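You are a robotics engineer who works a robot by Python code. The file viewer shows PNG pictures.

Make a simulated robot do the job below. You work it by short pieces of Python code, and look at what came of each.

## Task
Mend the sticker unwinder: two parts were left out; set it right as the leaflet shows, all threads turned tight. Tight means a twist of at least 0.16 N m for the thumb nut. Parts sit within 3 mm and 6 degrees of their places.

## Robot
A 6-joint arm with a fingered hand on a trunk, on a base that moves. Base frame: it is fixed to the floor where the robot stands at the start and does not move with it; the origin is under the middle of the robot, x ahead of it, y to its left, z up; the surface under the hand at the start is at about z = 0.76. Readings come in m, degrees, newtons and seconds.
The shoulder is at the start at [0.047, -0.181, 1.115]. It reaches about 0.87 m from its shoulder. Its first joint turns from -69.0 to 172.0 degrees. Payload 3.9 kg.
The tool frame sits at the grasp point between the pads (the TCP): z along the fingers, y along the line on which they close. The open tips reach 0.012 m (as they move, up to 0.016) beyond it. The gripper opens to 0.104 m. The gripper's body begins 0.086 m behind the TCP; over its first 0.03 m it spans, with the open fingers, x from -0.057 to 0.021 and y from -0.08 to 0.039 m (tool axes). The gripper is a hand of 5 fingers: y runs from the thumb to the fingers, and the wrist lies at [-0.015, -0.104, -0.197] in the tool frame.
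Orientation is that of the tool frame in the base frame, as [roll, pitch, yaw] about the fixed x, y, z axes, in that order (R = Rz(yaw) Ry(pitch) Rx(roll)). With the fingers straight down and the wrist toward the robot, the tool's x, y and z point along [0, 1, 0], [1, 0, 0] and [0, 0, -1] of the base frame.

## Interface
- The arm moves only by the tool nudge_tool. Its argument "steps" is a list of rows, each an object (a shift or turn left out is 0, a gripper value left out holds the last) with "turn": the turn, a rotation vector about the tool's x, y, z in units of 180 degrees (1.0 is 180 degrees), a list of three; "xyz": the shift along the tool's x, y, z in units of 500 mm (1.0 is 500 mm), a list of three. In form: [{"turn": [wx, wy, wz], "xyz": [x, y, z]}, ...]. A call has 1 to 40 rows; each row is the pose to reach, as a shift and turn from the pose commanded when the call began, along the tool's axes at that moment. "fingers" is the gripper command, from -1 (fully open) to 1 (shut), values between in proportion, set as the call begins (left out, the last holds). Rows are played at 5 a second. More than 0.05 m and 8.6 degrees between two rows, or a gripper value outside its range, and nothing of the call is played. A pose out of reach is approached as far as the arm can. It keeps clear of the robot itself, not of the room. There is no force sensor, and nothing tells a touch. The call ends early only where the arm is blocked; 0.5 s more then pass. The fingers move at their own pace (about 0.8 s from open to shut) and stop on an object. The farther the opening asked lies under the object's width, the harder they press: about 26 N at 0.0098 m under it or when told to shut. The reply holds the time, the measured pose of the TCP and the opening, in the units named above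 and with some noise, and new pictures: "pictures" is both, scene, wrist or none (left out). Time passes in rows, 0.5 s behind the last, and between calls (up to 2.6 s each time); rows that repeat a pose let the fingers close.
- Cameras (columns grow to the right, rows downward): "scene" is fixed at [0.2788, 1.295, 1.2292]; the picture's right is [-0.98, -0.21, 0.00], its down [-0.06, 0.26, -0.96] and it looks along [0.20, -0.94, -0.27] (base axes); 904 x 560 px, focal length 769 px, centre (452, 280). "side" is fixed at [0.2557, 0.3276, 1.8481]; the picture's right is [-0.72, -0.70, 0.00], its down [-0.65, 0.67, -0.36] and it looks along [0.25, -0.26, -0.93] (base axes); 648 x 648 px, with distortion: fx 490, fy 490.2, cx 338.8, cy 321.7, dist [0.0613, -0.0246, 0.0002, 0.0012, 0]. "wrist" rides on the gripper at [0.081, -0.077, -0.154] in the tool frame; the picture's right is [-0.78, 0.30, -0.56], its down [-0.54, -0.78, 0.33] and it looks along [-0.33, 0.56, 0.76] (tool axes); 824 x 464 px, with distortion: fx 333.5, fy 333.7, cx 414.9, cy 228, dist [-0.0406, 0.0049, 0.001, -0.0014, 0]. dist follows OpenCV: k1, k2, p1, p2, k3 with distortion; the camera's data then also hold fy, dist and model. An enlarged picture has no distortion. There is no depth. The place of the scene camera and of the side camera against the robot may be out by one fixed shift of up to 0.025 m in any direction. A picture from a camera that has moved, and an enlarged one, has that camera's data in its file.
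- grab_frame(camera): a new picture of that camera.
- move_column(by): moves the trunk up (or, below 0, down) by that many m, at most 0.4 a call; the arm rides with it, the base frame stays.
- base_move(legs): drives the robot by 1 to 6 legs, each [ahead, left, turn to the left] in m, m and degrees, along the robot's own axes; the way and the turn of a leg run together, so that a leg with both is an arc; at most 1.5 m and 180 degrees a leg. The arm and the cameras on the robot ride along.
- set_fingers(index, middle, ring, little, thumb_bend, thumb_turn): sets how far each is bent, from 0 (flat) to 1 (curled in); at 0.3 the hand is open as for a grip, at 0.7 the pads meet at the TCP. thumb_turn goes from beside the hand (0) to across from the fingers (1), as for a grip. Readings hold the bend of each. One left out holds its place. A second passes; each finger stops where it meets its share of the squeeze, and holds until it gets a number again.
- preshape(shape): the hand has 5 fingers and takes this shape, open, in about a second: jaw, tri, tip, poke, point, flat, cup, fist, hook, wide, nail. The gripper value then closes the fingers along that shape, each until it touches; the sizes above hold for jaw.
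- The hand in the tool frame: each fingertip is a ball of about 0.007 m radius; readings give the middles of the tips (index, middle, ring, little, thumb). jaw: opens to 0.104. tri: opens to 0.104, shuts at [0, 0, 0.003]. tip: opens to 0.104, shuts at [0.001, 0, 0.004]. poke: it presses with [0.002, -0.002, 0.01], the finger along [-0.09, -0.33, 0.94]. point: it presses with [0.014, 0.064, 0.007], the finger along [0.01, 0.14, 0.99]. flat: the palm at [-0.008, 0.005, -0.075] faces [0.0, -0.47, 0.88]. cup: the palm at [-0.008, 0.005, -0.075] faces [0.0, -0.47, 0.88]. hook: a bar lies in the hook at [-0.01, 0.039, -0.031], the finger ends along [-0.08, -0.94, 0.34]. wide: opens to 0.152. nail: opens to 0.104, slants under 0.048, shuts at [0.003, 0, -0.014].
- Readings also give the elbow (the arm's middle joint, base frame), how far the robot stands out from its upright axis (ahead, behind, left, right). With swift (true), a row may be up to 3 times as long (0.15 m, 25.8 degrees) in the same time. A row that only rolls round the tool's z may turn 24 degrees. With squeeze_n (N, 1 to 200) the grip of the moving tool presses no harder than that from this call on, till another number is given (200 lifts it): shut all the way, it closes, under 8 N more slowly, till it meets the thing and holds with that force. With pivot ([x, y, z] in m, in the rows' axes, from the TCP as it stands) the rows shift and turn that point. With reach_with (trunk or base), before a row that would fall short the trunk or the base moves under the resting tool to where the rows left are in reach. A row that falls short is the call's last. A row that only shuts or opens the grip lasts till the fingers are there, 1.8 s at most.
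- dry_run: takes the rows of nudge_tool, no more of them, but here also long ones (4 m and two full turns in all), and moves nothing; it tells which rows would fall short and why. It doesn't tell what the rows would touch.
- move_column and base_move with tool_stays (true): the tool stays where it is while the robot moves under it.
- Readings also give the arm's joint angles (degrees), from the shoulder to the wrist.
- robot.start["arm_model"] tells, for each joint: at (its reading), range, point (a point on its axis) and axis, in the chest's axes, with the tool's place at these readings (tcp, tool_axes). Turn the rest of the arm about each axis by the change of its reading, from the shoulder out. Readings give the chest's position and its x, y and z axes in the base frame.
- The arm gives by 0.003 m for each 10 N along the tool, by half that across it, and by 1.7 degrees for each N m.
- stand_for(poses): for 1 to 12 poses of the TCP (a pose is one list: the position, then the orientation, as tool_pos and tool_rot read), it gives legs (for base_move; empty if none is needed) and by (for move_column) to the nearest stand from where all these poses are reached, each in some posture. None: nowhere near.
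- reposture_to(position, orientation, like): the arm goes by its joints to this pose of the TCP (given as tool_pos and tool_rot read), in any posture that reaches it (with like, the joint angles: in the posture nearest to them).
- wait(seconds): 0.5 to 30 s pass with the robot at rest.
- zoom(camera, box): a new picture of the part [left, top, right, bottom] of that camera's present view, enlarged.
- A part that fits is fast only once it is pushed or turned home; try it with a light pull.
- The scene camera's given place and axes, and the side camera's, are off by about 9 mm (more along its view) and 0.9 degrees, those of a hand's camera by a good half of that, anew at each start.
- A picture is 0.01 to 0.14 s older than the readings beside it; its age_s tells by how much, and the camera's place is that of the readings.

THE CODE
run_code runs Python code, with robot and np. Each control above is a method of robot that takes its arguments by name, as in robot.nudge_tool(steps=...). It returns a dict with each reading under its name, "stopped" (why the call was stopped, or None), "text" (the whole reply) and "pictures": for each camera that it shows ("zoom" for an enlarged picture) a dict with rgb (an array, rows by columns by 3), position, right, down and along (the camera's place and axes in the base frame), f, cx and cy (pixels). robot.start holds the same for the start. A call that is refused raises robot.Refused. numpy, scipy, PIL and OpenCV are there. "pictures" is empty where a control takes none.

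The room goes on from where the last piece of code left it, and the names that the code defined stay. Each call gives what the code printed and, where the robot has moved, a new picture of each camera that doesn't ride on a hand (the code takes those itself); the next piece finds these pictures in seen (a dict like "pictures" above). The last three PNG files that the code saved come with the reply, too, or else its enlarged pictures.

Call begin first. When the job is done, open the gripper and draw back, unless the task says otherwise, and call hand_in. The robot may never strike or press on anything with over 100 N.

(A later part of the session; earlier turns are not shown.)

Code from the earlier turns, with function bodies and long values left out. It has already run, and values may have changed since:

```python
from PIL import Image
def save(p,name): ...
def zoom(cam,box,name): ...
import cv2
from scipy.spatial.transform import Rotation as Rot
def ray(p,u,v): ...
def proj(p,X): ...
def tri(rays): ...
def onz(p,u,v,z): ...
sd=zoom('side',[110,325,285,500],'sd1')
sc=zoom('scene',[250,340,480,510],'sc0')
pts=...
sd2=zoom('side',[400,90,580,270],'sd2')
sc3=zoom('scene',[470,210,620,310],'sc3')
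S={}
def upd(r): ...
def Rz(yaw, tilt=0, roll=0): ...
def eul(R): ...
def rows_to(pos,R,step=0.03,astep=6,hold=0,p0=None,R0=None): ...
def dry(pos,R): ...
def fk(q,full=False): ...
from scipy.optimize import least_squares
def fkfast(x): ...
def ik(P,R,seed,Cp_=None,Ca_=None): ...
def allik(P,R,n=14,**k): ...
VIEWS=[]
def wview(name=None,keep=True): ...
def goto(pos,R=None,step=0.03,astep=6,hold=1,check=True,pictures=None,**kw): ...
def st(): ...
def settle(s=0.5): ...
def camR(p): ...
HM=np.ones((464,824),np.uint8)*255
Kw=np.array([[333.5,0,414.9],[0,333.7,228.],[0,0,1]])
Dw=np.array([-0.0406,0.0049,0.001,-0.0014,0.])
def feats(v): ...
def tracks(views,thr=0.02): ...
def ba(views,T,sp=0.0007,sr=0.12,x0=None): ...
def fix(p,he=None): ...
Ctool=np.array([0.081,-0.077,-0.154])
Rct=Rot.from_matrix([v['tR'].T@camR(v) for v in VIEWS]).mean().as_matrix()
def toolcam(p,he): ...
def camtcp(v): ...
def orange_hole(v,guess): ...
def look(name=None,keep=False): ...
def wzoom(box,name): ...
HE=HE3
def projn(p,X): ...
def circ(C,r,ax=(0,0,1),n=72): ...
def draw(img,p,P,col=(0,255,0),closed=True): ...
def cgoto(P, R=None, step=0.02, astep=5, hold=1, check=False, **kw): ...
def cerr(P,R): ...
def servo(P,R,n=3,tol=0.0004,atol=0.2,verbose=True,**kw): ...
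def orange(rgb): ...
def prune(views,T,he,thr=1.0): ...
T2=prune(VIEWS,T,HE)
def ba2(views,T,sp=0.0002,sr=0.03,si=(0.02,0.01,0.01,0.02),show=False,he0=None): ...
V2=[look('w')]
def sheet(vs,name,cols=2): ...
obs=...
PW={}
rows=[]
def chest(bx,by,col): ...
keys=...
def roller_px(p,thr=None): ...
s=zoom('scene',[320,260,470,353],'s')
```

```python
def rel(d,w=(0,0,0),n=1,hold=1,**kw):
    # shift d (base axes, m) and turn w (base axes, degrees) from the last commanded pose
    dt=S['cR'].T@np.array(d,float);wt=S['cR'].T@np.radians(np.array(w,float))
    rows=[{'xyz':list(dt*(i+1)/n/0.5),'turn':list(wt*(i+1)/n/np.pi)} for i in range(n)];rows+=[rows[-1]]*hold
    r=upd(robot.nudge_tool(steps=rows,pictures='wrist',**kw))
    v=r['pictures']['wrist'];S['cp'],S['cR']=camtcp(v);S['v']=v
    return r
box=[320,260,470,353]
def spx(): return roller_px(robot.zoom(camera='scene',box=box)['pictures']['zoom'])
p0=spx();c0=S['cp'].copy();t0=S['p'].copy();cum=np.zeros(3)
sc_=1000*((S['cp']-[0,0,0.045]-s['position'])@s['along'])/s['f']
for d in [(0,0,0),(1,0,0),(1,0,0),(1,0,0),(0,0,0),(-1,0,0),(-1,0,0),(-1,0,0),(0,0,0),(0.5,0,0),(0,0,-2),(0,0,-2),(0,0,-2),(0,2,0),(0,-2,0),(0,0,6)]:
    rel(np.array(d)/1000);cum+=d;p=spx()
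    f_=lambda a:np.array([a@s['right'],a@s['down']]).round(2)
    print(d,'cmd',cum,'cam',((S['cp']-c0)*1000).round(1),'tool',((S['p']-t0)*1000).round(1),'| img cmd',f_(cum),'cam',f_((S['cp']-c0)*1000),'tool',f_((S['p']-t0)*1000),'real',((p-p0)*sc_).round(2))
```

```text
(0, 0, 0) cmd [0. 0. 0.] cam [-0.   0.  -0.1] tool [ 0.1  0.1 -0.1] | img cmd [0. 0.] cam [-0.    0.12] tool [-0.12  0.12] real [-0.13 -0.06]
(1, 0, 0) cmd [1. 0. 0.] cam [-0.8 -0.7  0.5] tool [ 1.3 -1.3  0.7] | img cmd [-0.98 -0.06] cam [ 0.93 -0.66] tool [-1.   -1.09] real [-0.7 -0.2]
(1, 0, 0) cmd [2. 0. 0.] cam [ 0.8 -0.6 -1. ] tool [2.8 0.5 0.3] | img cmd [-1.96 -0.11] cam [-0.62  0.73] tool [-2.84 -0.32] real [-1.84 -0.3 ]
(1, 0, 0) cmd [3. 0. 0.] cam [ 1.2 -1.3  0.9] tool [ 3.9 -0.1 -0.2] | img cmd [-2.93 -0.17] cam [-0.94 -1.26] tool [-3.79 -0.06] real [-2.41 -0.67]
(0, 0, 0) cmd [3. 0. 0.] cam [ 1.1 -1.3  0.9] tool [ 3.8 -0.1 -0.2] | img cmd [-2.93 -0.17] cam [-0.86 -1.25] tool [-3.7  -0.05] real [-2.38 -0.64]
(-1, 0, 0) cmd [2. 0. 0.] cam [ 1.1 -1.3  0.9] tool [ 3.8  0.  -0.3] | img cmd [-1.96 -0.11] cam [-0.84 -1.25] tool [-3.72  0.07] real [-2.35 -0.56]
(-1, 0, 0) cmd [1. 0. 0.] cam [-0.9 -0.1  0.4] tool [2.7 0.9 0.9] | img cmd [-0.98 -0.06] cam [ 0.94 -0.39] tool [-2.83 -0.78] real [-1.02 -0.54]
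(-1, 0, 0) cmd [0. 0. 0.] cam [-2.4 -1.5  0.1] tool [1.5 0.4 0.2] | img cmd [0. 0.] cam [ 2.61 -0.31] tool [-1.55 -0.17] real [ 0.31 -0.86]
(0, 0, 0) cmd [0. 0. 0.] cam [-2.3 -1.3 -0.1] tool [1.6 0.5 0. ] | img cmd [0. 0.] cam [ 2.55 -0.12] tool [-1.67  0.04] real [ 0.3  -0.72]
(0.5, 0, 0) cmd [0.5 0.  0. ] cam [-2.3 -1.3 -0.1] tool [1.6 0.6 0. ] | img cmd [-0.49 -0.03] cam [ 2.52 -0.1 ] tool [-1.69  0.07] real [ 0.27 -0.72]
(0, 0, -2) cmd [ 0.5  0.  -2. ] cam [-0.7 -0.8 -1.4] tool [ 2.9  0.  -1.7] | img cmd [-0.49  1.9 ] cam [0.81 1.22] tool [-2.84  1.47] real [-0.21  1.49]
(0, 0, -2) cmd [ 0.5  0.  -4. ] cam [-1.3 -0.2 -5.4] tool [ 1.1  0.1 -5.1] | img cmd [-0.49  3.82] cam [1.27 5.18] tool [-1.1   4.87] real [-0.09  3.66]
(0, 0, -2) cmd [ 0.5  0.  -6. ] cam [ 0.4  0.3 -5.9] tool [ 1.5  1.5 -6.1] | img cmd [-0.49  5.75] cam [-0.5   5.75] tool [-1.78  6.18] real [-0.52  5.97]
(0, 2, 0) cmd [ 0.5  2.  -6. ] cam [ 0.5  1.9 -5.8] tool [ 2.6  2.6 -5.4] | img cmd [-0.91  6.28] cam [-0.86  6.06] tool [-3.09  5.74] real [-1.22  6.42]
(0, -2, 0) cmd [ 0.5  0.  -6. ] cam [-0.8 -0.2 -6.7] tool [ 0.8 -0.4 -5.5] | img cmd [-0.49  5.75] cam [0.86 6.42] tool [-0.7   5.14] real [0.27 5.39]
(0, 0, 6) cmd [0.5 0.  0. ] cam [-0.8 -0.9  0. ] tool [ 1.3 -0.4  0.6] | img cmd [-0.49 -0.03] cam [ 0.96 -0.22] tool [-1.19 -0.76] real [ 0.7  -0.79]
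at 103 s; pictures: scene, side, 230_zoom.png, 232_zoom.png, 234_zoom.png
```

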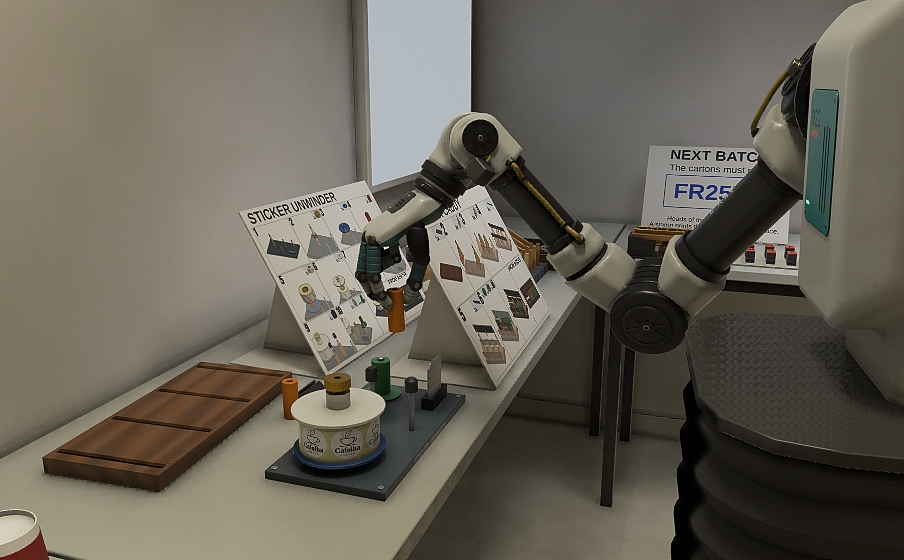

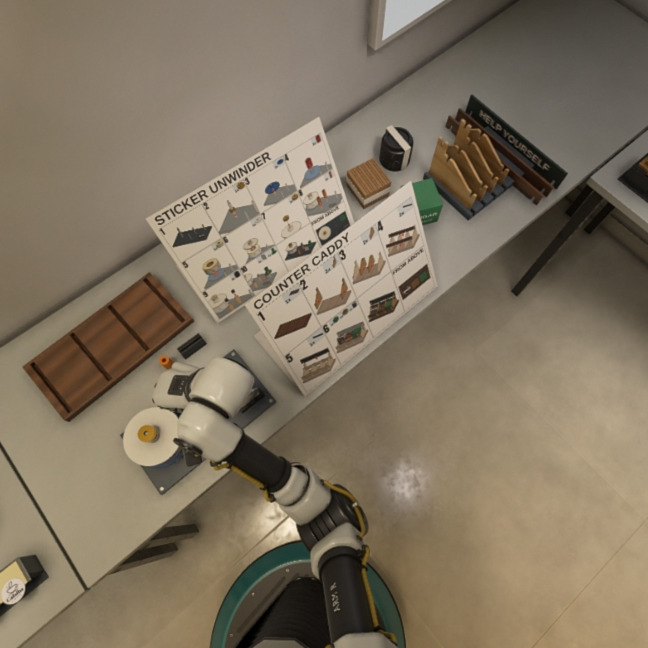

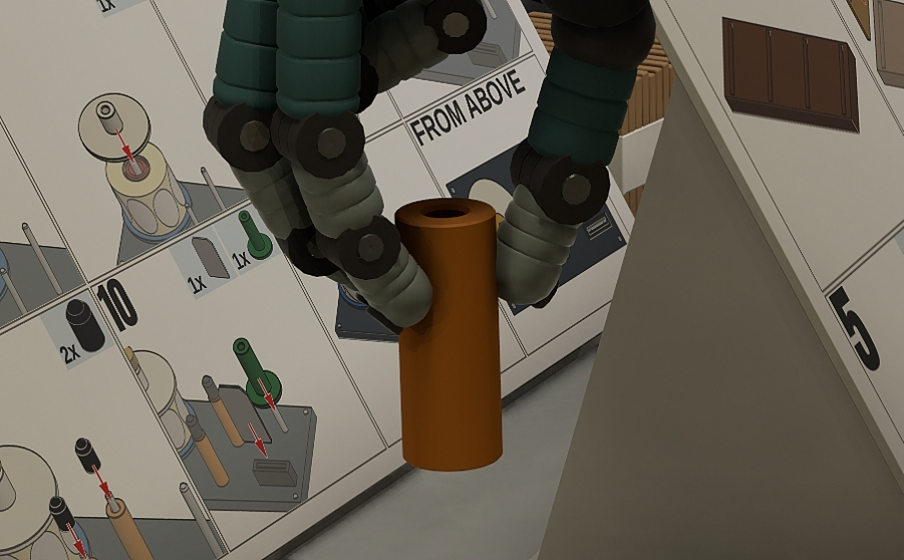

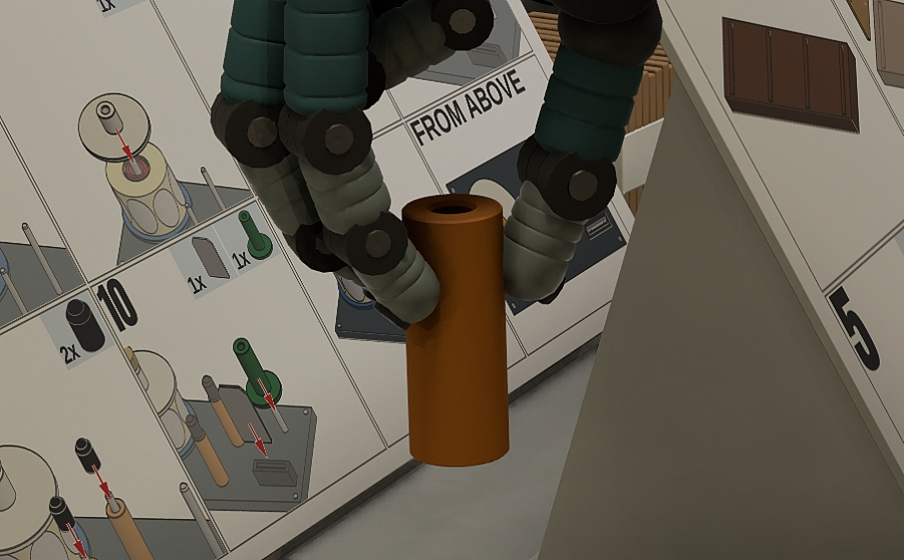

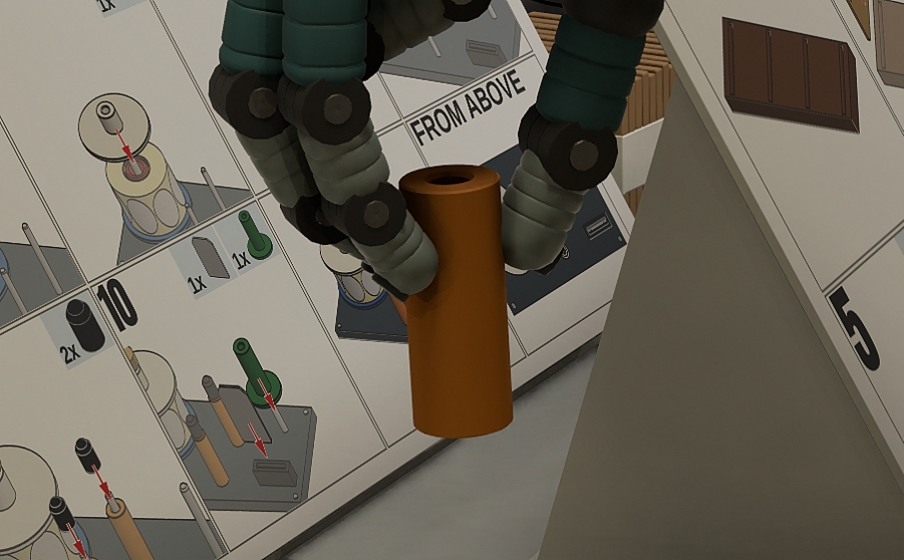

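```python
CMD={'p':(S['p']+S['cp'])/2,'R':Rot.from_matrix([S['R'],S['cR']]).mean().as_matrix(),'n':1}
def resync():
    CMD['p']=(S['p']+S['cp'])/2;CMD['R']=Rot.from_matrix([S['R'],S['cR']]).mean().as_matrix();CMD['n']=1
def mv(P=None,R=None,step=0.02,astep=5,hold=1,check=True,learn=True,**kw):
    P=CMD['p'].copy() if P is None else np.array(P,float);R=CMD['R'].copy() if R is None else R
    rows=rows_to(P,R,step,astep,hold,p0=CMD['p'],R0=CMD['R'])
    dist=np.linalg.norm(P-CMD['p'])
    if check and (dist>0.004 or Rot.from_matrix(R@CMD['R'].T).magnitude()>0.02):
        t=robot.dry_run(steps=rows)['text']
        if not t.startswith('every row'):
            print('DRY:',t); raise RuntimeError('not reachable')
    r=upd(robot.nudge_tool(steps=rows,pictures='wrist',**kw))
    v=r['pictures']['wrist'];S['cp'],S['cR']=camtcp(v);v['tp']=S['p'].copy();v['tR']=S['R'].copy();S['v']=v
    CMD['p']=P;CMD['R']=R
    pm=(S['p']+S['cp'])/2;Rm=Rot.from_matrix([S['R'],S['cR']]).mean().as_matrix()
    S['ep']=pm-P;S['ea']=Rot.from_matrix(Rm@R.T).as_rotvec()
    if r.get('stopped'): resync()
    elif learn and dist>0.004:
        CMD['n']=min(CMD['n']+1,6);g=1/CMD['n']
        CMD['p']=P+g*S['ep'];CMD['R']=Rot.from_rotvec(g*S['ea']).as_matrix()@R
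    return r
def dmv(d,w=(0,0,0),learn=False,**kw):
    return mv(CMD['p']+np.array(d,float),Rot.from_rotvec(np.radians(w)).as_matrix()@CMD['R'],learn=learn,**kw)
def es(tag=''): print(tag,'cmd',CMD['p'].round(4),eul(CMD['R']).round(1),'read-cmd mm',(S['ep']*1000).round(1),np.degrees(S['ea']).round(2),'open',S['r']['opening'])
for nm,o in {'board_near_left':{0:(195,66),1:(271,76),2:(102,101),6:(207,106),7:(309,48)},'board_near_right':{0:(391,197),2:(405,155),3:(316,137)},'stand':{0:(360,203),2:(382,176),3:(300,172)},'tableedge':{0:(355,408),7:(470,430),1:(424,460)}}.items():
    print(nm,*tri([ray(fix(V2[i]),*u) for i,u in o.items()]))
for P,y in [((0.72,0.585,0.805),125),((0.66,0.60,0.805),135),((0.755,0.47,0.805),100),((0.755,0.47,0.772),100),((0.755,0.53,0.772),110),((0.72,0.585,0.772),120),((0.66,0.59,0.772),130),((0.60,0.60,0.772),140)]:
    q,e,m,el=ik(P,Rz(y),[30,10,0,80,20,-80,-20]);print(P,y,q.round(0),round(m,3),dry(P,Rz(y))[:90].replace('\n',' '))
```

```text
board_near_left [0.8159 0.5938 0.7596] [0.0015253869316602298, 0.0029785806199775482, 0.003378842065318796, 0.0027491932639923215, 0.0003464366771056083]
board_near_right [0.7868 0.2589 0.7784] [0.0009246488643035104, 0.0018347086313372483, 0.0019718041738490807]
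stand [0.7524 0.3001 0.7702] [0.0014641183442294207, 0.0021405214504577174, 0.0007087043951005558]
tableedge [0.4808 0.2056 0.7696] [0.0025516427733941445, 0.0010152483941296903, 0.0021297553326579863]
(0.72, 0.585, 0.805) 125 [ 45. -11.   0.  57.  10. -67. -31.] 0.091 every row is in reach fingertips at the last pose, as now bent (base frame): [[0.726, 0.6,
(0.66, 0.6, 0.805) 135 [ 35. -13.   0.  75.  12. -79. -40.] 0.123 every row is in reach fingertips at the last pose, as now bent (base frame): [[0.664, 0.61
(0.755, 0.47, 0.805) 100 [ 48.  -3.   0.  50.   4. -59. -10.] 0.08 every row is in reach fingertips at the last pose, as now bent (base frame): [[0.767, 0.48
(0.755, 0.47, 0.772) 100 [ 49.  -3.   0.  42.   4. -52. -10.] 0.065 every row is in reach fingertips at the last pose, as now bent (base frame): [[0.767, 0.48
(0.755, 0.53, 0.772) 110 [ 51.  -7.   0.  39.   7. -52. -19.] 0.057 every row is in reach fingertips at the last pose, as now bent (base frame): [[0.765, 0.54
(0.72, 0.585, 0.772) 120 [ 44. -12.   0.  52.   7. -60. -27.] 0.084 every row is in reach fingertips at the last pose, as now bent (base frame): [[0.728, 0.59
(0.66, 0.59, 0.772) 130 [ 33. -13.   0.  72.  11. -72. -37.] 0.12 every row is in reach fingertips at the last pose, as now bent (base frame): [[0.665, 0.60
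(0.6, 0.6, 0.772) 140 [ 24. -14.   0.  86.  13. -82. -47.] 0.138 would fall short: row 1 (row 1: the arm would meet the robot's body; short by 0.047 m and
at 103 s; pictures: scene, side
```

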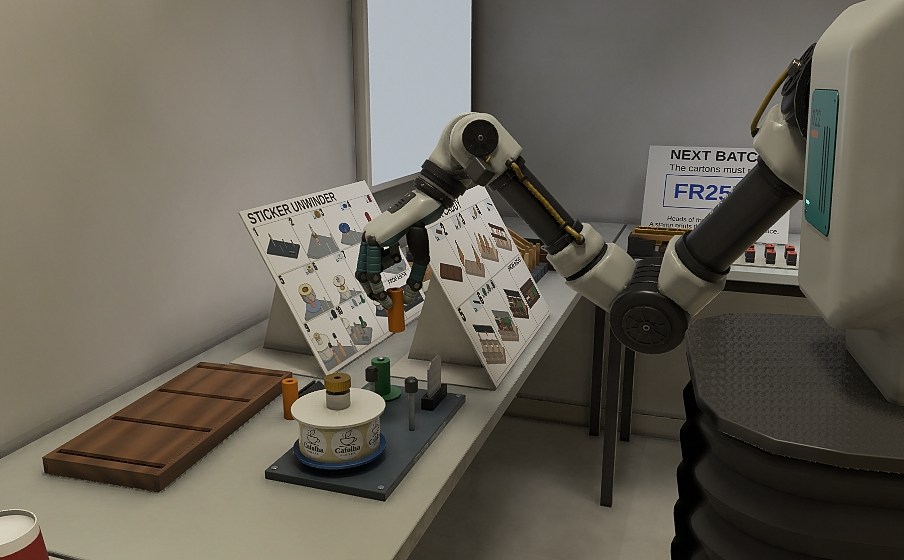

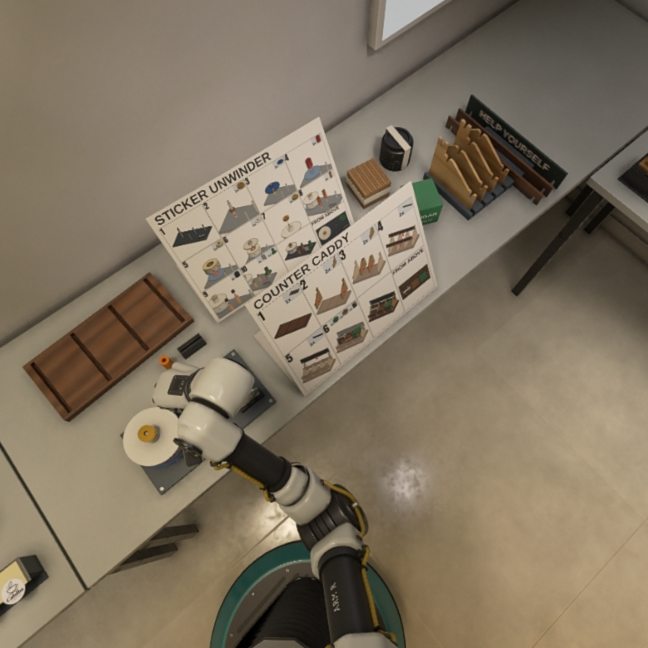

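```python
# refine V2 poses with SIFT (held roller masked)
HM0=HM.copy();cv2.fillPoly(HM,[np.array([(362,285),(430,252),(455,300),(385,325)])],0)
Tv=tracks(V2,0.03);Tv=prune(V2,Tv,HE,1.5);print(len(Tv))
def nrm(u): return cv2.undistortPoints(np.array([[u]],float),Kw,Dw)[0,0]
Tm=[(PW[k],[(i,nrm(u)) for i,u in obs[k].items()]) for k in ['nut','capB','capA','green','scr1','scr2','scr4','r1']]
xg,Cv,Rv,Xv=ba2(V2,Tv+Tm,sp=0.001,sr=0.15,si=(1e-5,)*4,show=True)
for k,X in zip(['nut','capB','capA','green','scr1','scr2','scr4','r1'],Xv[-8:]): print(k,X,PW[k])
```

```text
268
it 17 cost 603.8 rms 0.19253300215870356 dv rms mm 0.44720782486860555 deg 0.04913982423885278
 he mm [-4.1073  1.8985 -6.4806] deg [-0.1647 -0.0846 -0.4906] intr [-0. -0. -0.  0.]
 sd [1.8154 1.2994 2.6605] [0.1839 0.1427 0.2402] [0. 0. 0. 0.]
[[ 0.1   0.47 -0.12 -0.05 -0.02  0.05]
 [-0.76  0.01 -0.21  0.07 -0.05 -0.02]
 [-0.48 -0.88  0.11 -0.    0.06  0.03]
 [ 0.78  0.1   0.19  0.03  0.02  0.09]
 [ 0.56 -0.2   0.06  0.03  0.03  0.04]
 [ 0.07 -0.19  0.03 -0.04  0.05 -0.12]
 [ 0.17  0.86  0.68 -0.06 -0.01 -0.04]
 [-0.4  -0.13 -0.66  0.01 -0.05 -0.03]]
nut [0.6326 0.4806 0.8745] [0.6318 0.4787 0.8756]
capB [0.5634 0.3912 0.8442] [0.5635 0.3897 0.8454]
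capA [0.6272 0.3659 0.8452] [0.6259 0.3651 0.8477]
green [0.6411 0.2849 0.8271] [0.6391 0.2851 0.8316]
scr1 [0.5582 0.5448 0.7712] [0.5582 0.5429 0.773 ]
scr2 [0.5265 0.2663 0.7724] [0.5262 0.2648 0.7745]
scr4 [0.6986 0.5298 0.7699] [0.6957 0.5286 0.7762]
r1 [0.7513 0.3651 0.8127] [0.7495 0.3637 0.8146]
at 103 s; pictures: none, as the robot has not moved
```

```python
nv1=13
Tall=T2+[(X,[(i+nv1,n) for i,n in g]) for X,g in Tv+Tm]
allv=VIEWS[:nv1]+V2
# average the two independent noisy readings of each pose
av=[]
for v in allv:
    P,R=camtcp(v);Pm=(P+v['tp'])/2;Rm=Rot.from_matrix([R,v['tR']]).mean().as_matrix()
    q=dict(v);q['position']=Pm+Rm@Ctool;q['right'],q['down'],q['along']=(Rm@Rct).T;av.append(q)
print(np.mean([v['tR'].T@(v['position']-v['tp']) for v in allv],0))
xg,Cv,Rv,Xv=ba2(av,Tall,sp=0.0006,sr=0.1,si=(1e-5,)*4)
HE=xg[:6]
for k,X in zip(['nut','capB','capA','green','scr1','scr2','scr4','r1'],Xv[-8:]): PW[k]=X;print(k,X)
CT=Ctool+Rct@HE[:3];RT=Rct@Rot.from_rotvec(HE[3:]).as_matrix();print(CT)
def wc(p,P=None,R=None):
    P=CMD['p'] if P is None else P;R=CMD['R'] if R is None else R
    q=dict(p);q['position']=P+R@CT;q['right'],q['down'],q['along']=(R@RT).T;return q
def tc(p): return wc(p,np.zeros(3),np.eye(3))
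def pnp(p,ob,extra=None):
    def f(x):
        c=fix(p,x);e=[(proj(c,X)-u)*((X-c['position'])@c['along'])/c['f']/0.001 for X,u in ob]
        return np.r_[np.ravel(e),x[:3]/0.02,x[3:]/np.radians(0.9)]
    s_=least_squares(f,np.zeros(6),x_scale=0.01);print(s_.x[:3]*1000,np.degrees(s_.x[3:]),s_.fun[:-6].round(1));return s_.x
R2t=np.array([0.4695,-0.4222,0.813])
def remap(u,a,b): return (np.array(u,float)-[a['cx'],a['cy']])/a['f']*b['f']+[b['cx'],b['cy']]
SCN=pnp(sc,[(PW['nut'],(361,124)),(PW['capA'],(474,91)),(PW['capB'],(604,126)),(PW['green'],(504,58)),(PW['r1'],(205,135)),(PW['scr1'],(504,485)),(PW['scr2'],(759,183)),(PW['scr4'],(153,420)),(R2t,remap((458,306),sc3,sc))])
SID=pnp(sd,[(PW['nut'],(134,400)),(PW['capA'],(321,261)),(PW['capB'],(362,372)),(PW['green'],(418,152)),(PW['r1'],(198,130)),(PW['scr1'],(193,603)),(PW['scr2'],(593,282)),(R2t,remap((310,441),sd2,sd))])
for k,(a,b) in pts.items():
    print(k,*tri([ray(fix(sd,SID),*a),ray(fix(sc,SCN),*b)]))
mv((0.755,0.47,0.954),Rz(100));es()
mv((0.755,0.47,0.815),Rz(100),step=0.015);es()
z=wzoom([320,215,520,365],'z')
s=zoom('scene',[190,360,340,453],'s')
```

```text
[ 0.0816 -0.0777 -0.1543]
it 40 cost 2038.0 rms 0.21639082213801458 dv rms mm 0.34905629232405977 deg 0.03947982830484899
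 he mm [-3.0234  1.6243 -7.2486] deg [-0.1629 -0.016  -0.4911] intr [-0. -0. -0. -0.]
 sd [0.7853 0.5373 1.1264] [0.0846 0.0648 0.109 ] [0. 0. 0. 0.]
nut [0.6331 0.4796 0.8763]
capB [0.564  0.3905 0.8462]
capA [0.6278 0.365  0.8469]
green [0.6414 0.2843 0.8294]
scr1 [0.5589 0.5437 0.7729]
scr2 [0.5271 0.2656 0.7744]
scr4 [0.699  0.5286 0.772 ]
r1 [0.7515 0.3643 0.8148]
[ 0.0849 -0.0832 -0.1573]
[-27.0382  -6.1819  -9.6111] [ 0.705  -0.5534 -0.4864] [-0.1  0.4  0.1 -0.4  0.4  0.8 -0.3  0.6 -0.8 -0.4 -0.2 -0.2  0.  -1.3
  0.6  0.3  0.2  0.2]
[-7.741  -3.4356 -4.1127] [0.2617 0.6053 0.945 ] [-0.3 -1.  -0.2 -0.1  0.3  1.1  0.7 -0.2  0.   0.2  0.3 -0.1 -0.9  0.2
  0.1 -0.2]
nut [0.6326 0.4795 0.8765] [0.0005310603783481406, 0.0005310603783485392]
capA [0.6279 0.3647 0.8457] [0.00021387555120396868, 0.00021387555120381692]
capB [0.5643 0.39   0.8467] [0.0002823446404187534, 0.0002823446404188698]
green [0.6412 0.2845 0.8293] [0.00016786687809604964, 0.0001678668780956741]
roller1top [0.7512 0.3641 0.8146] [0.000460768382751811, 0.000460768382751737]
scr1 [0.5588 0.5439 0.7729] [0.0002115814157479907, 0.00021158141574805422]
scr2 [0.5272 0.2647 0.7726] [0.00012017500789412007, 0.00012017500789425743]
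pinBbase [0.5651 0.3899 0.772 ] [0.0006983884695982881, 0.0006983884695986316]
roll1base [0.7528 0.3645 0.7575] [0.00027971970908210325, 0.00027971970908209]
 cmd [0.7547 0.4704 0.9543] [-179.9    0.   100.1] read-cmd mm [-0.7  0.7  0.6] [-0.09  0.11  0.24] open 0.0143
 cmd [0.7549 0.4704 0.8152] [179.9   0.  100.1] read-cmd mm [-0.2  1.1  0.6] [ 0.   -0.29  0.28] open 0.0153
at 108 s; pictures: scene, side, z.png, s.png
```

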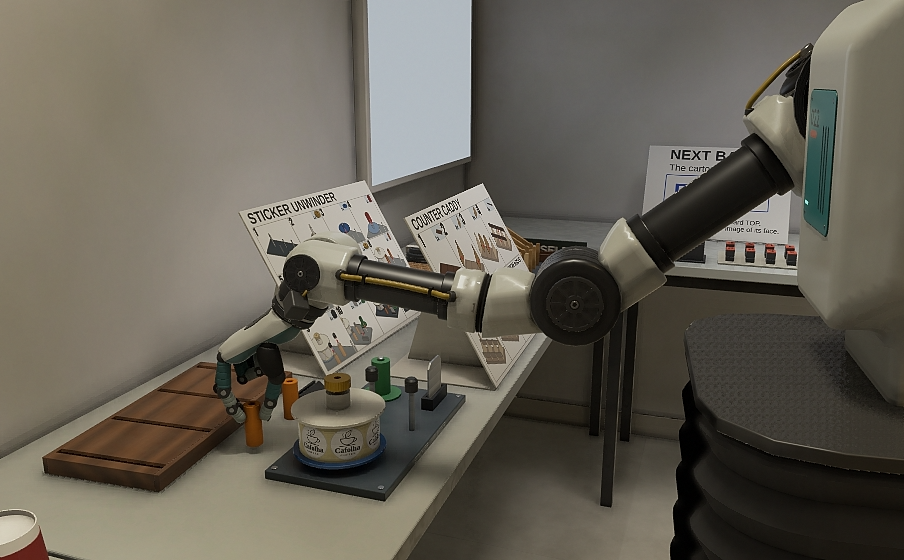

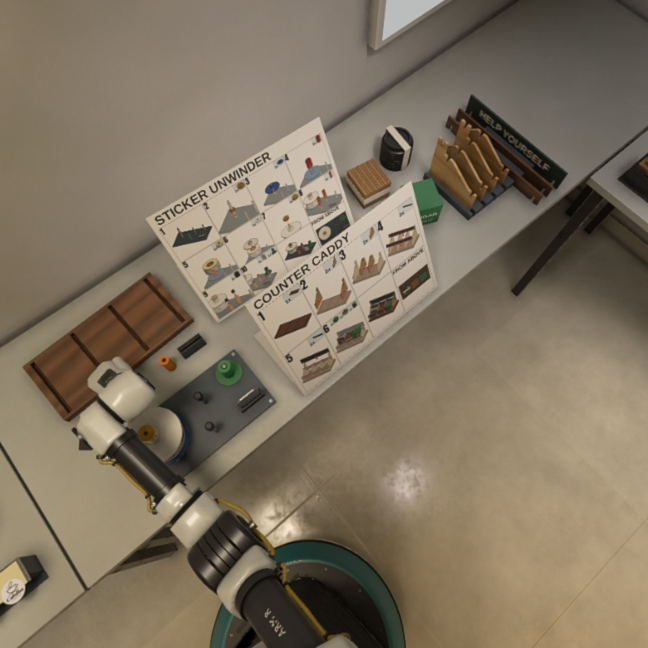

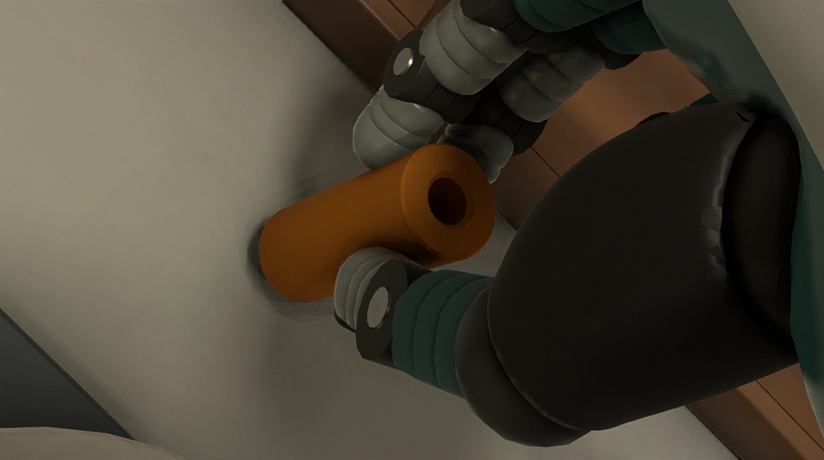

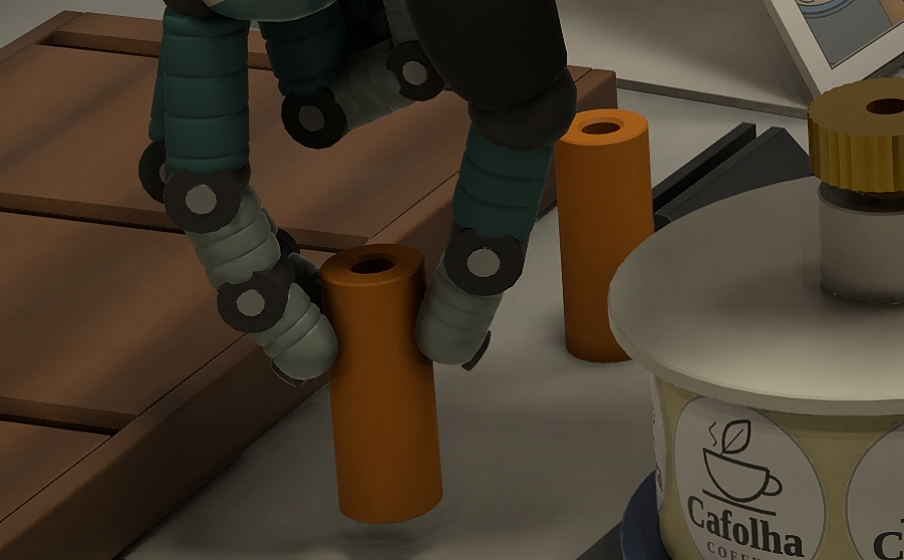

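```python
def scn(p): return fix(p,SCN)
ROL=[(0,0.0102),(0.0008,0.011),(0.0542,0.011),(0.055,0.0102)]
TH=np.linspace(0,2*np.pi,72,endpoint=False);DIRS=np.c_[np.cos(TH),np.sin(TH)]
def axis_of(x): a=np.array([x[3],x[4],1.]);return a/np.linalg.norm(a)
def model_pts(x,prof):
    a=axis_of(x);return np.vstack([circ(x[:3]+a*h,r,a,48) for h,r in prof])
def hullmask(p,x,prof,grow=0):
    u=projn(p,model_pts(x,prof));m=np.zeros(p['rgb'].shape[:2],np.uint8)
    cv2.fillConvexPoly(m,cv2.convexHull(np.round(u).astype(np.int32)),1)
    return cv2.dilate(m,cv2.getStructuringElement(cv2.MORPH_ELLIPSE,(2*grow+1,2*grow+1))) if grow else m
def omask(rgb):
    f=cv2.GaussianBlur(rgb,(0,0),0.8).astype(float);R_,G_,B_=f[...,0],f[...,1],f[...,2]
    m=(B_<0.2*R_+2)&(G_<0.62*R_)&(R_>28)
    return cv2.morphologyEx(m.astype(np.uint8),cv2.MORPH_OPEN,np.ones((3,3),np.uint8))
def fit_roller(cams,x0,prof=ROL,name=None,grows=(30,10,5),fixtilt=False):
    x=np.array(x0,float);ms=[omask(c['rgb']) for c in cams]
    for g in grows:
        H=[]
        for c,m in zip(cams,ms):
            mm=m&hullmask(c,x,prof,g);n,lab,stt,_=cv2.connectedComponentsWithStats(mm)
            keep=[k for k in range(1,n) if stt[k,4]>0.15*stt[1:,4].max()]
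            ys,xs=np.nonzero(np.isin(lab,keep));P=cv2.convexHull(np.c_[xs,ys].astype(np.float32))[:,0]
            H.append((P@DIRS.T).max(0)+0.5)
        def f(x):
            M=model_pts(x,prof)
            return np.r_[np.concatenate([(projn(c,M)@DIRS.T).max(0)-h for c,h in zip(cams,H)]),x[3:]*(1e4 if fixtilt else 1)]
        s_=least_squares(f,x,x_scale=[.001,.001,.001,.02,.02],loss='cauchy',f_scale=1.0 if g<10 else 3);x=s_.x
    if name: overlay(cams,x,prof,name)
    return x,np.median(np.abs(s_.fun))
def overlay(cams,x,prof,name,gain=1.0,extra=None):
    ims=[]
    for c in cams:
        im=np.clip(c['rgb']*gain,0,255).astype(np.uint8);u=projn(c,model_pts(x,prof))
        cv2.polylines(im,[np.round(cv2.convexHull(u.astype(np.float32))*16).astype(np.int32)],True,(0,255,0),1,cv2.LINE_AA,4)
        if extra: extra(im,c)
        ims.append(im)
    hh=max(i.shape[0] for i in ims)
    Image.fromarray(np.hstack([np.pad(i,((0,hh-i.shape[0]),(0,0),(0,0))) for i in ims])).save(name+'.png')
WB=[320,215,520,365]
def sbox(X,w=150):
    u=proj(scn(robot.start['pictures']['scene']),X);h=w*560/904
    return [float(round(u[0]-w/2)),float(round(u[1]-h/2)),float(round(u[0]-w/2)+w),float(round(u[1]-h/2)+round(h))]
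def zp(cam,box): return robot.zoom(camera=cam,box=box)['pictures']['zoom']
INH={'x':np.array([-0.002,0.002,0.047])}
def held_roller(name=None,verbose=True):
    b=CMD['p']+CMD['R']@INH['x']
    cw=wc(zp('wrist',WB));cs=scn(zp('scene',sbox(b+[0,0,0.02])))
    a0=-CMD['R'][:,2]
    x,e=fit_roller([cw,cs],np.r_[b,a0[:2]/a0[2]],name=name)
    bt=CMD['R'].T@(x[:3]-CMD['p']);at=CMD['R'].T@axis_of(x)
    if verbose: print('bottom',x[:3],'tilt deg',np.degrees(x[3:]).round(2),'| in hand mm',(bt*1000).round(1),np.degrees(at[:2]).round(2),'res',round(e,2),'open',S['r']['opening'])
    return x,cw,cs
for i in range(4):
    held_roller('f');settle(1.0)
print('squeeze 16');mv(hold=5,fingers=1,squeeze_n=16)
for i in range(4):
    held_roller('f');settle(1.0)
```

```text
bottom [0.7551 0.4688 0.7694] tilt deg [ 2.   -1.07] | in hand mm [-1.5 -0.2 45.8] [-1.41  1.87] res 0.61 open 0.0153
bottom [0.7551 0.4689 0.7696] tilt deg [ 1.85 -1.  ] | in hand mm [-1.5 -0.1 45.6] [-1.33  1.74] res 0.57 open 0.0153
bottom [0.7551 0.4689 0.7696] tilt deg [ 1.92 -1.03] | in hand mm [-1.5 -0.2 45.6] [-1.36  1.81] res 0.58 open 0.0153
bottom [0.7551 0.4689 0.7696] tilt deg [ 1.88 -1.03] | in hand mm [-1.5 -0.2 45.6] [-1.36  1.77] res 0.6 open 0.0153
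squeeze 16
bottom [0.7536 0.4676 0.7697] tilt deg [4.39 1.15] | in hand mm [-2.5 -1.9 45.5] [0.34 4.61] res 0.58 open 0.0146
bottom [0.7537 0.4676 0.7698] tilt deg [4.33 1.08] | in hand mm [-2.4 -1.8 45.4] [0.29 4.53] res 0.62 open 0.0146
bottom [0.7537 0.4676 0.7697] tilt deg [4.33 1.1 ] | in hand mm [-2.5 -1.8 45.5] [0.31 4.54] res 0.6 open 0.0146
bottom [0.7537 0.4676 0.7697] tilt deg [4.36 1.08] | in hand mm [-2.5 -1.8 45.5] [0.28 4.57] res 0.64 open 0.0146
at 118 s; pictures: scene, side, f.png
```

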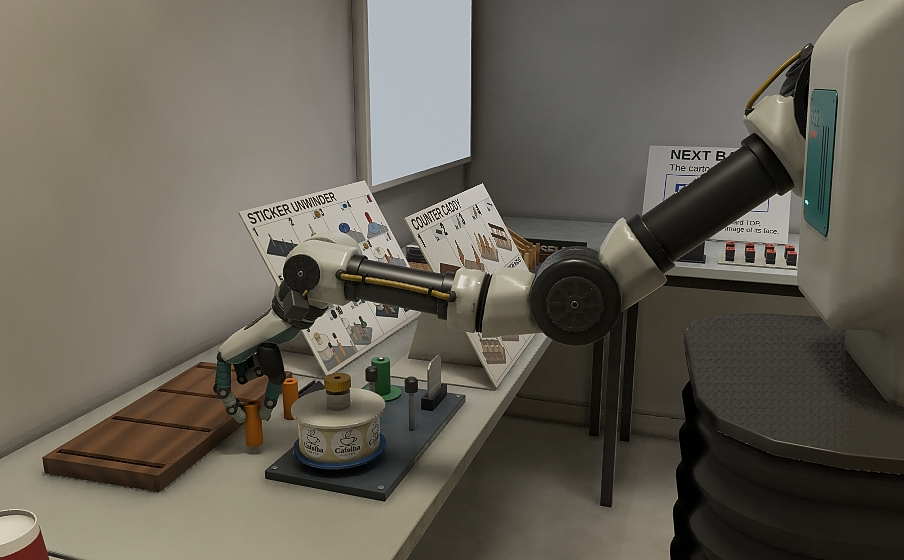

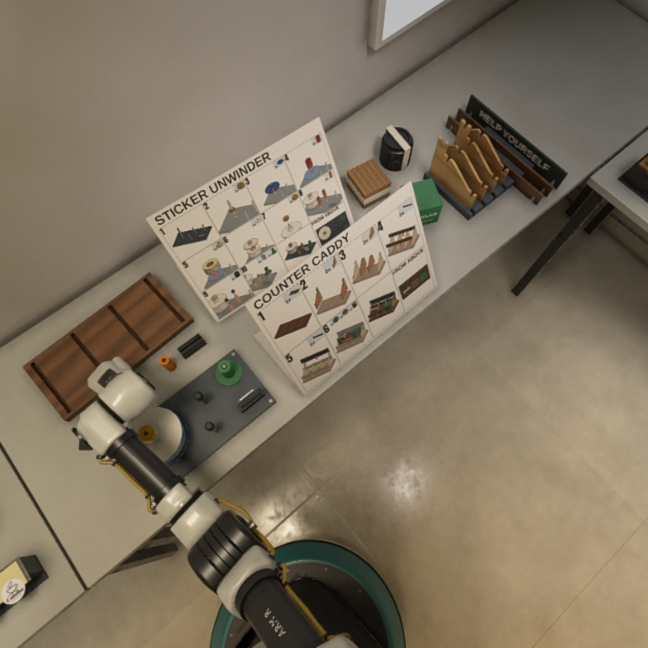

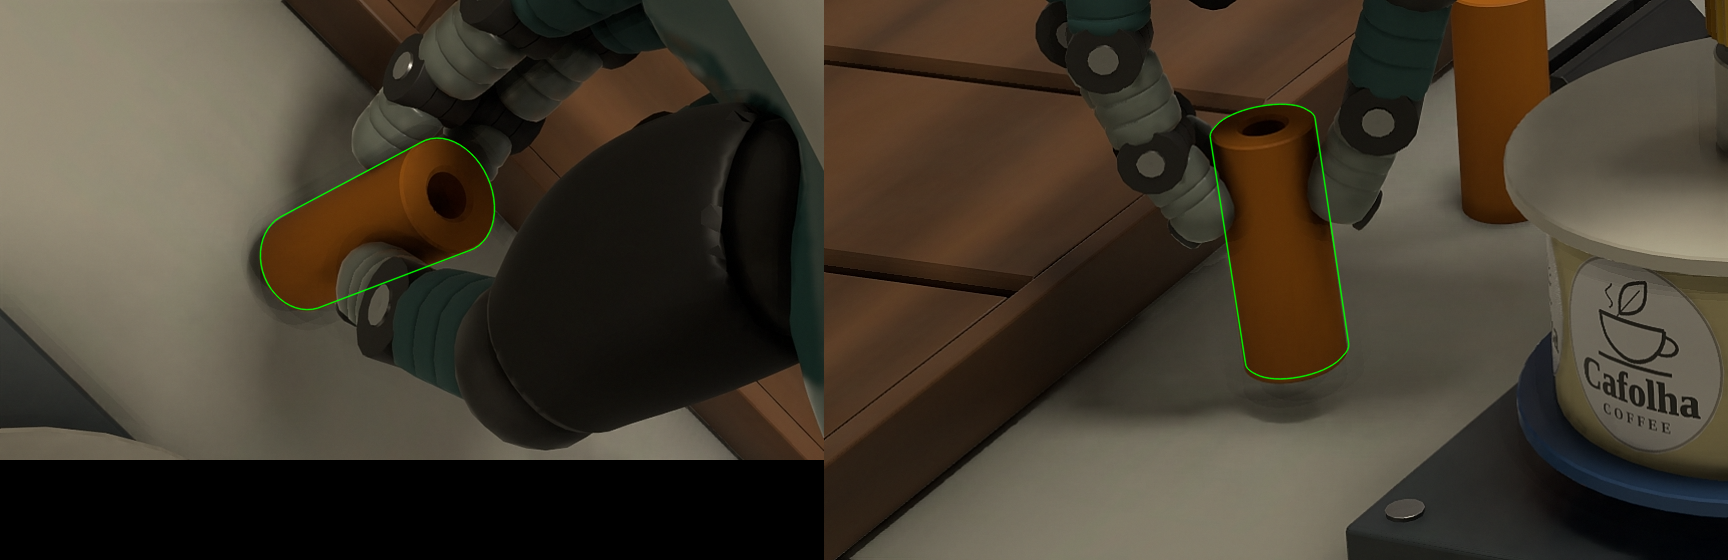

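```python
ROL=[(0,0.0102),(0.0008,0.011),(0.0552,0.011),(0.056,0.0102)]
def place_cmd(x,target,axis=(0,0,1),**kw):
    # rigid move that takes the held thing's bottom x[:3] to target and its axis upright
    a=axis_of(x);w=np.cross(a,axis);Rd=Rot.from_rotvec(w).as_matrix()
    P=np.array(target)+Rd@(CMD['p']-x[:3])
    return mv(P,Rd@CMD['R'],learn=False,**kw)
# table height from the standing roller
cs=scn(zp('scene',sbox(PW['r1']-[0,0,0.02])))
x,cw,cs=held_roller()
place_cmd(x,(0.755,0.47,0.763),step=0.004);settle()
x,cw,cs=held_roller()
place_cmd(x,(0.755,0.47,0.7595),step=0.002);settle()
x,cw,cs=held_roller('f');es()
```

```text
bottom [0.7542 0.4708 0.7701] tilt deg [ 3.12 -3.36] | in hand mm [ 0.5 -0.7 45.1] [-3.86  2.57] res 0.56 open 0.0161
bottom [0.7552 0.4698 0.7624] tilt deg [ 0.44 -0.35] | in hand mm [ 0.3 -0.5 45.7] [-4.28  2.94] res 0.6 open 0.0161
bottom [0.7555 0.4679 0.7593] tilt deg [-0.42  2.1 ] | in hand mm [-1.8 -0.5 46.1] [-2.14  2.9 ] res 0.7 open 0.016
 cmd [0.7527 0.4727 0.8051] [177.1   4.3 100. ] read-cmd mm [1.8 1.  0.3] [ 0.01 -0.17  0.23] open 0.016
at 120 s; pictures: scene, side, f.png
```

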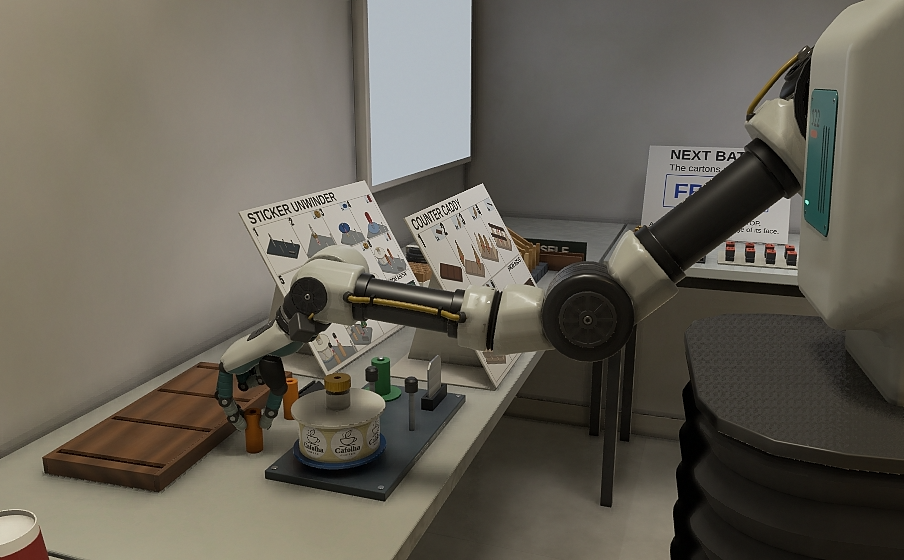

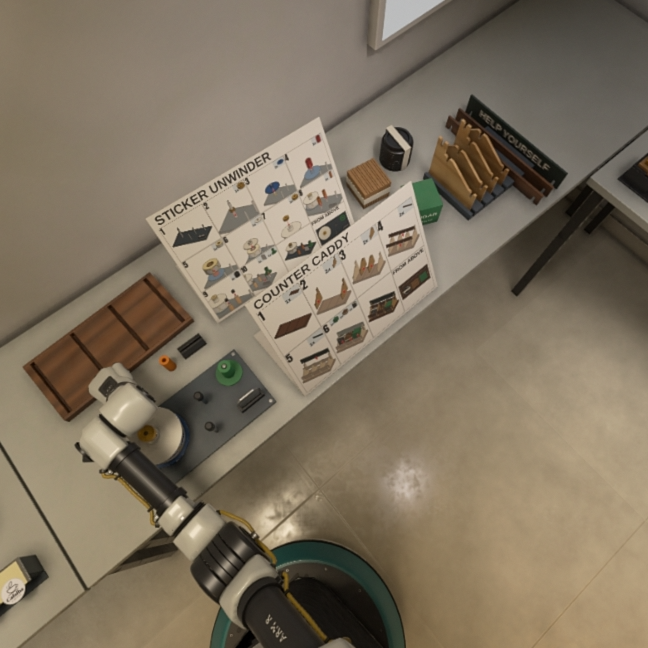

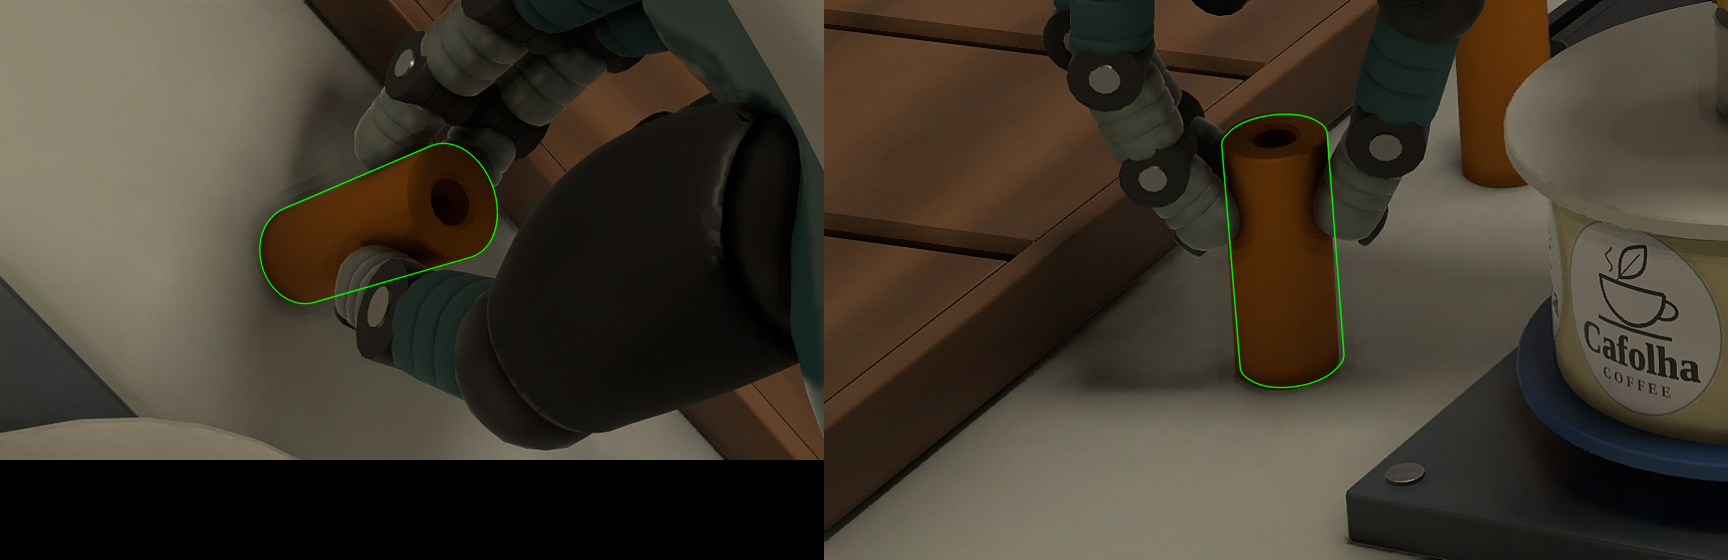

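```python
dmv([0,0,-0.0015]);settle()
x,cw,cs=held_roller()
mv(hold=3,fingers=1,squeeze_n=4)
mv(hold=4,fingers=0.3,squeeze_n=8);es()
x,cw,cs=held_roller('f')
mv(CMD['p']+[0,0,0.04],step=0.008);es()
mv((0.753,0.470,0.87),Rz(100));es()
cw=wc(zp('wrist',[280,215,480,365]));cs=scn(zp('scene',sbox((0.755,0.47,0.79))))
x2,e=fit_roller([cw,cs],x,name='g');print(x2[:3],np.degrees(x2[3:]),e)
```

```text
bottom [0.7562 0.4695 0.7588] tilt deg [-1.55  1.06] | in hand mm [-0.4  0.6 45. ] [-2.97  1.61] res 0.83 open 0.014
 cmd [0.7527 0.4727 0.8036] [177.1   4.3 100. ] read-cmd mm [ 1.1  1.4 -1.7] [ 0.06 -0.1   0.17] open 0.036
bottom [0.753  0.4707 0.7591] tilt deg [ 2.35 -1.63] | in hand mm [ 1.3 -2.3 44.4] [-6.28  4.95] res 0.49 open 0.036
 cmd [0.753  0.4727 0.8437] [177.    4.3 100. ] read-cmd mm [1.2 0.1 0.3] [ 0.01 -0.11  0.18] open 0.036
 cmd [0.7533 0.4699 0.8701] [180.   0. 100.] read-cmd mm [ 1.6 -0.7  0.5] [-0.02 -0.13 -0.15] open 0.036
[0.7538 0.4714 0.7588] [ 0.5763 -0.1468] 0.4818322175382548
at 127 s; pictures: scene, side, f.png, g.png
```

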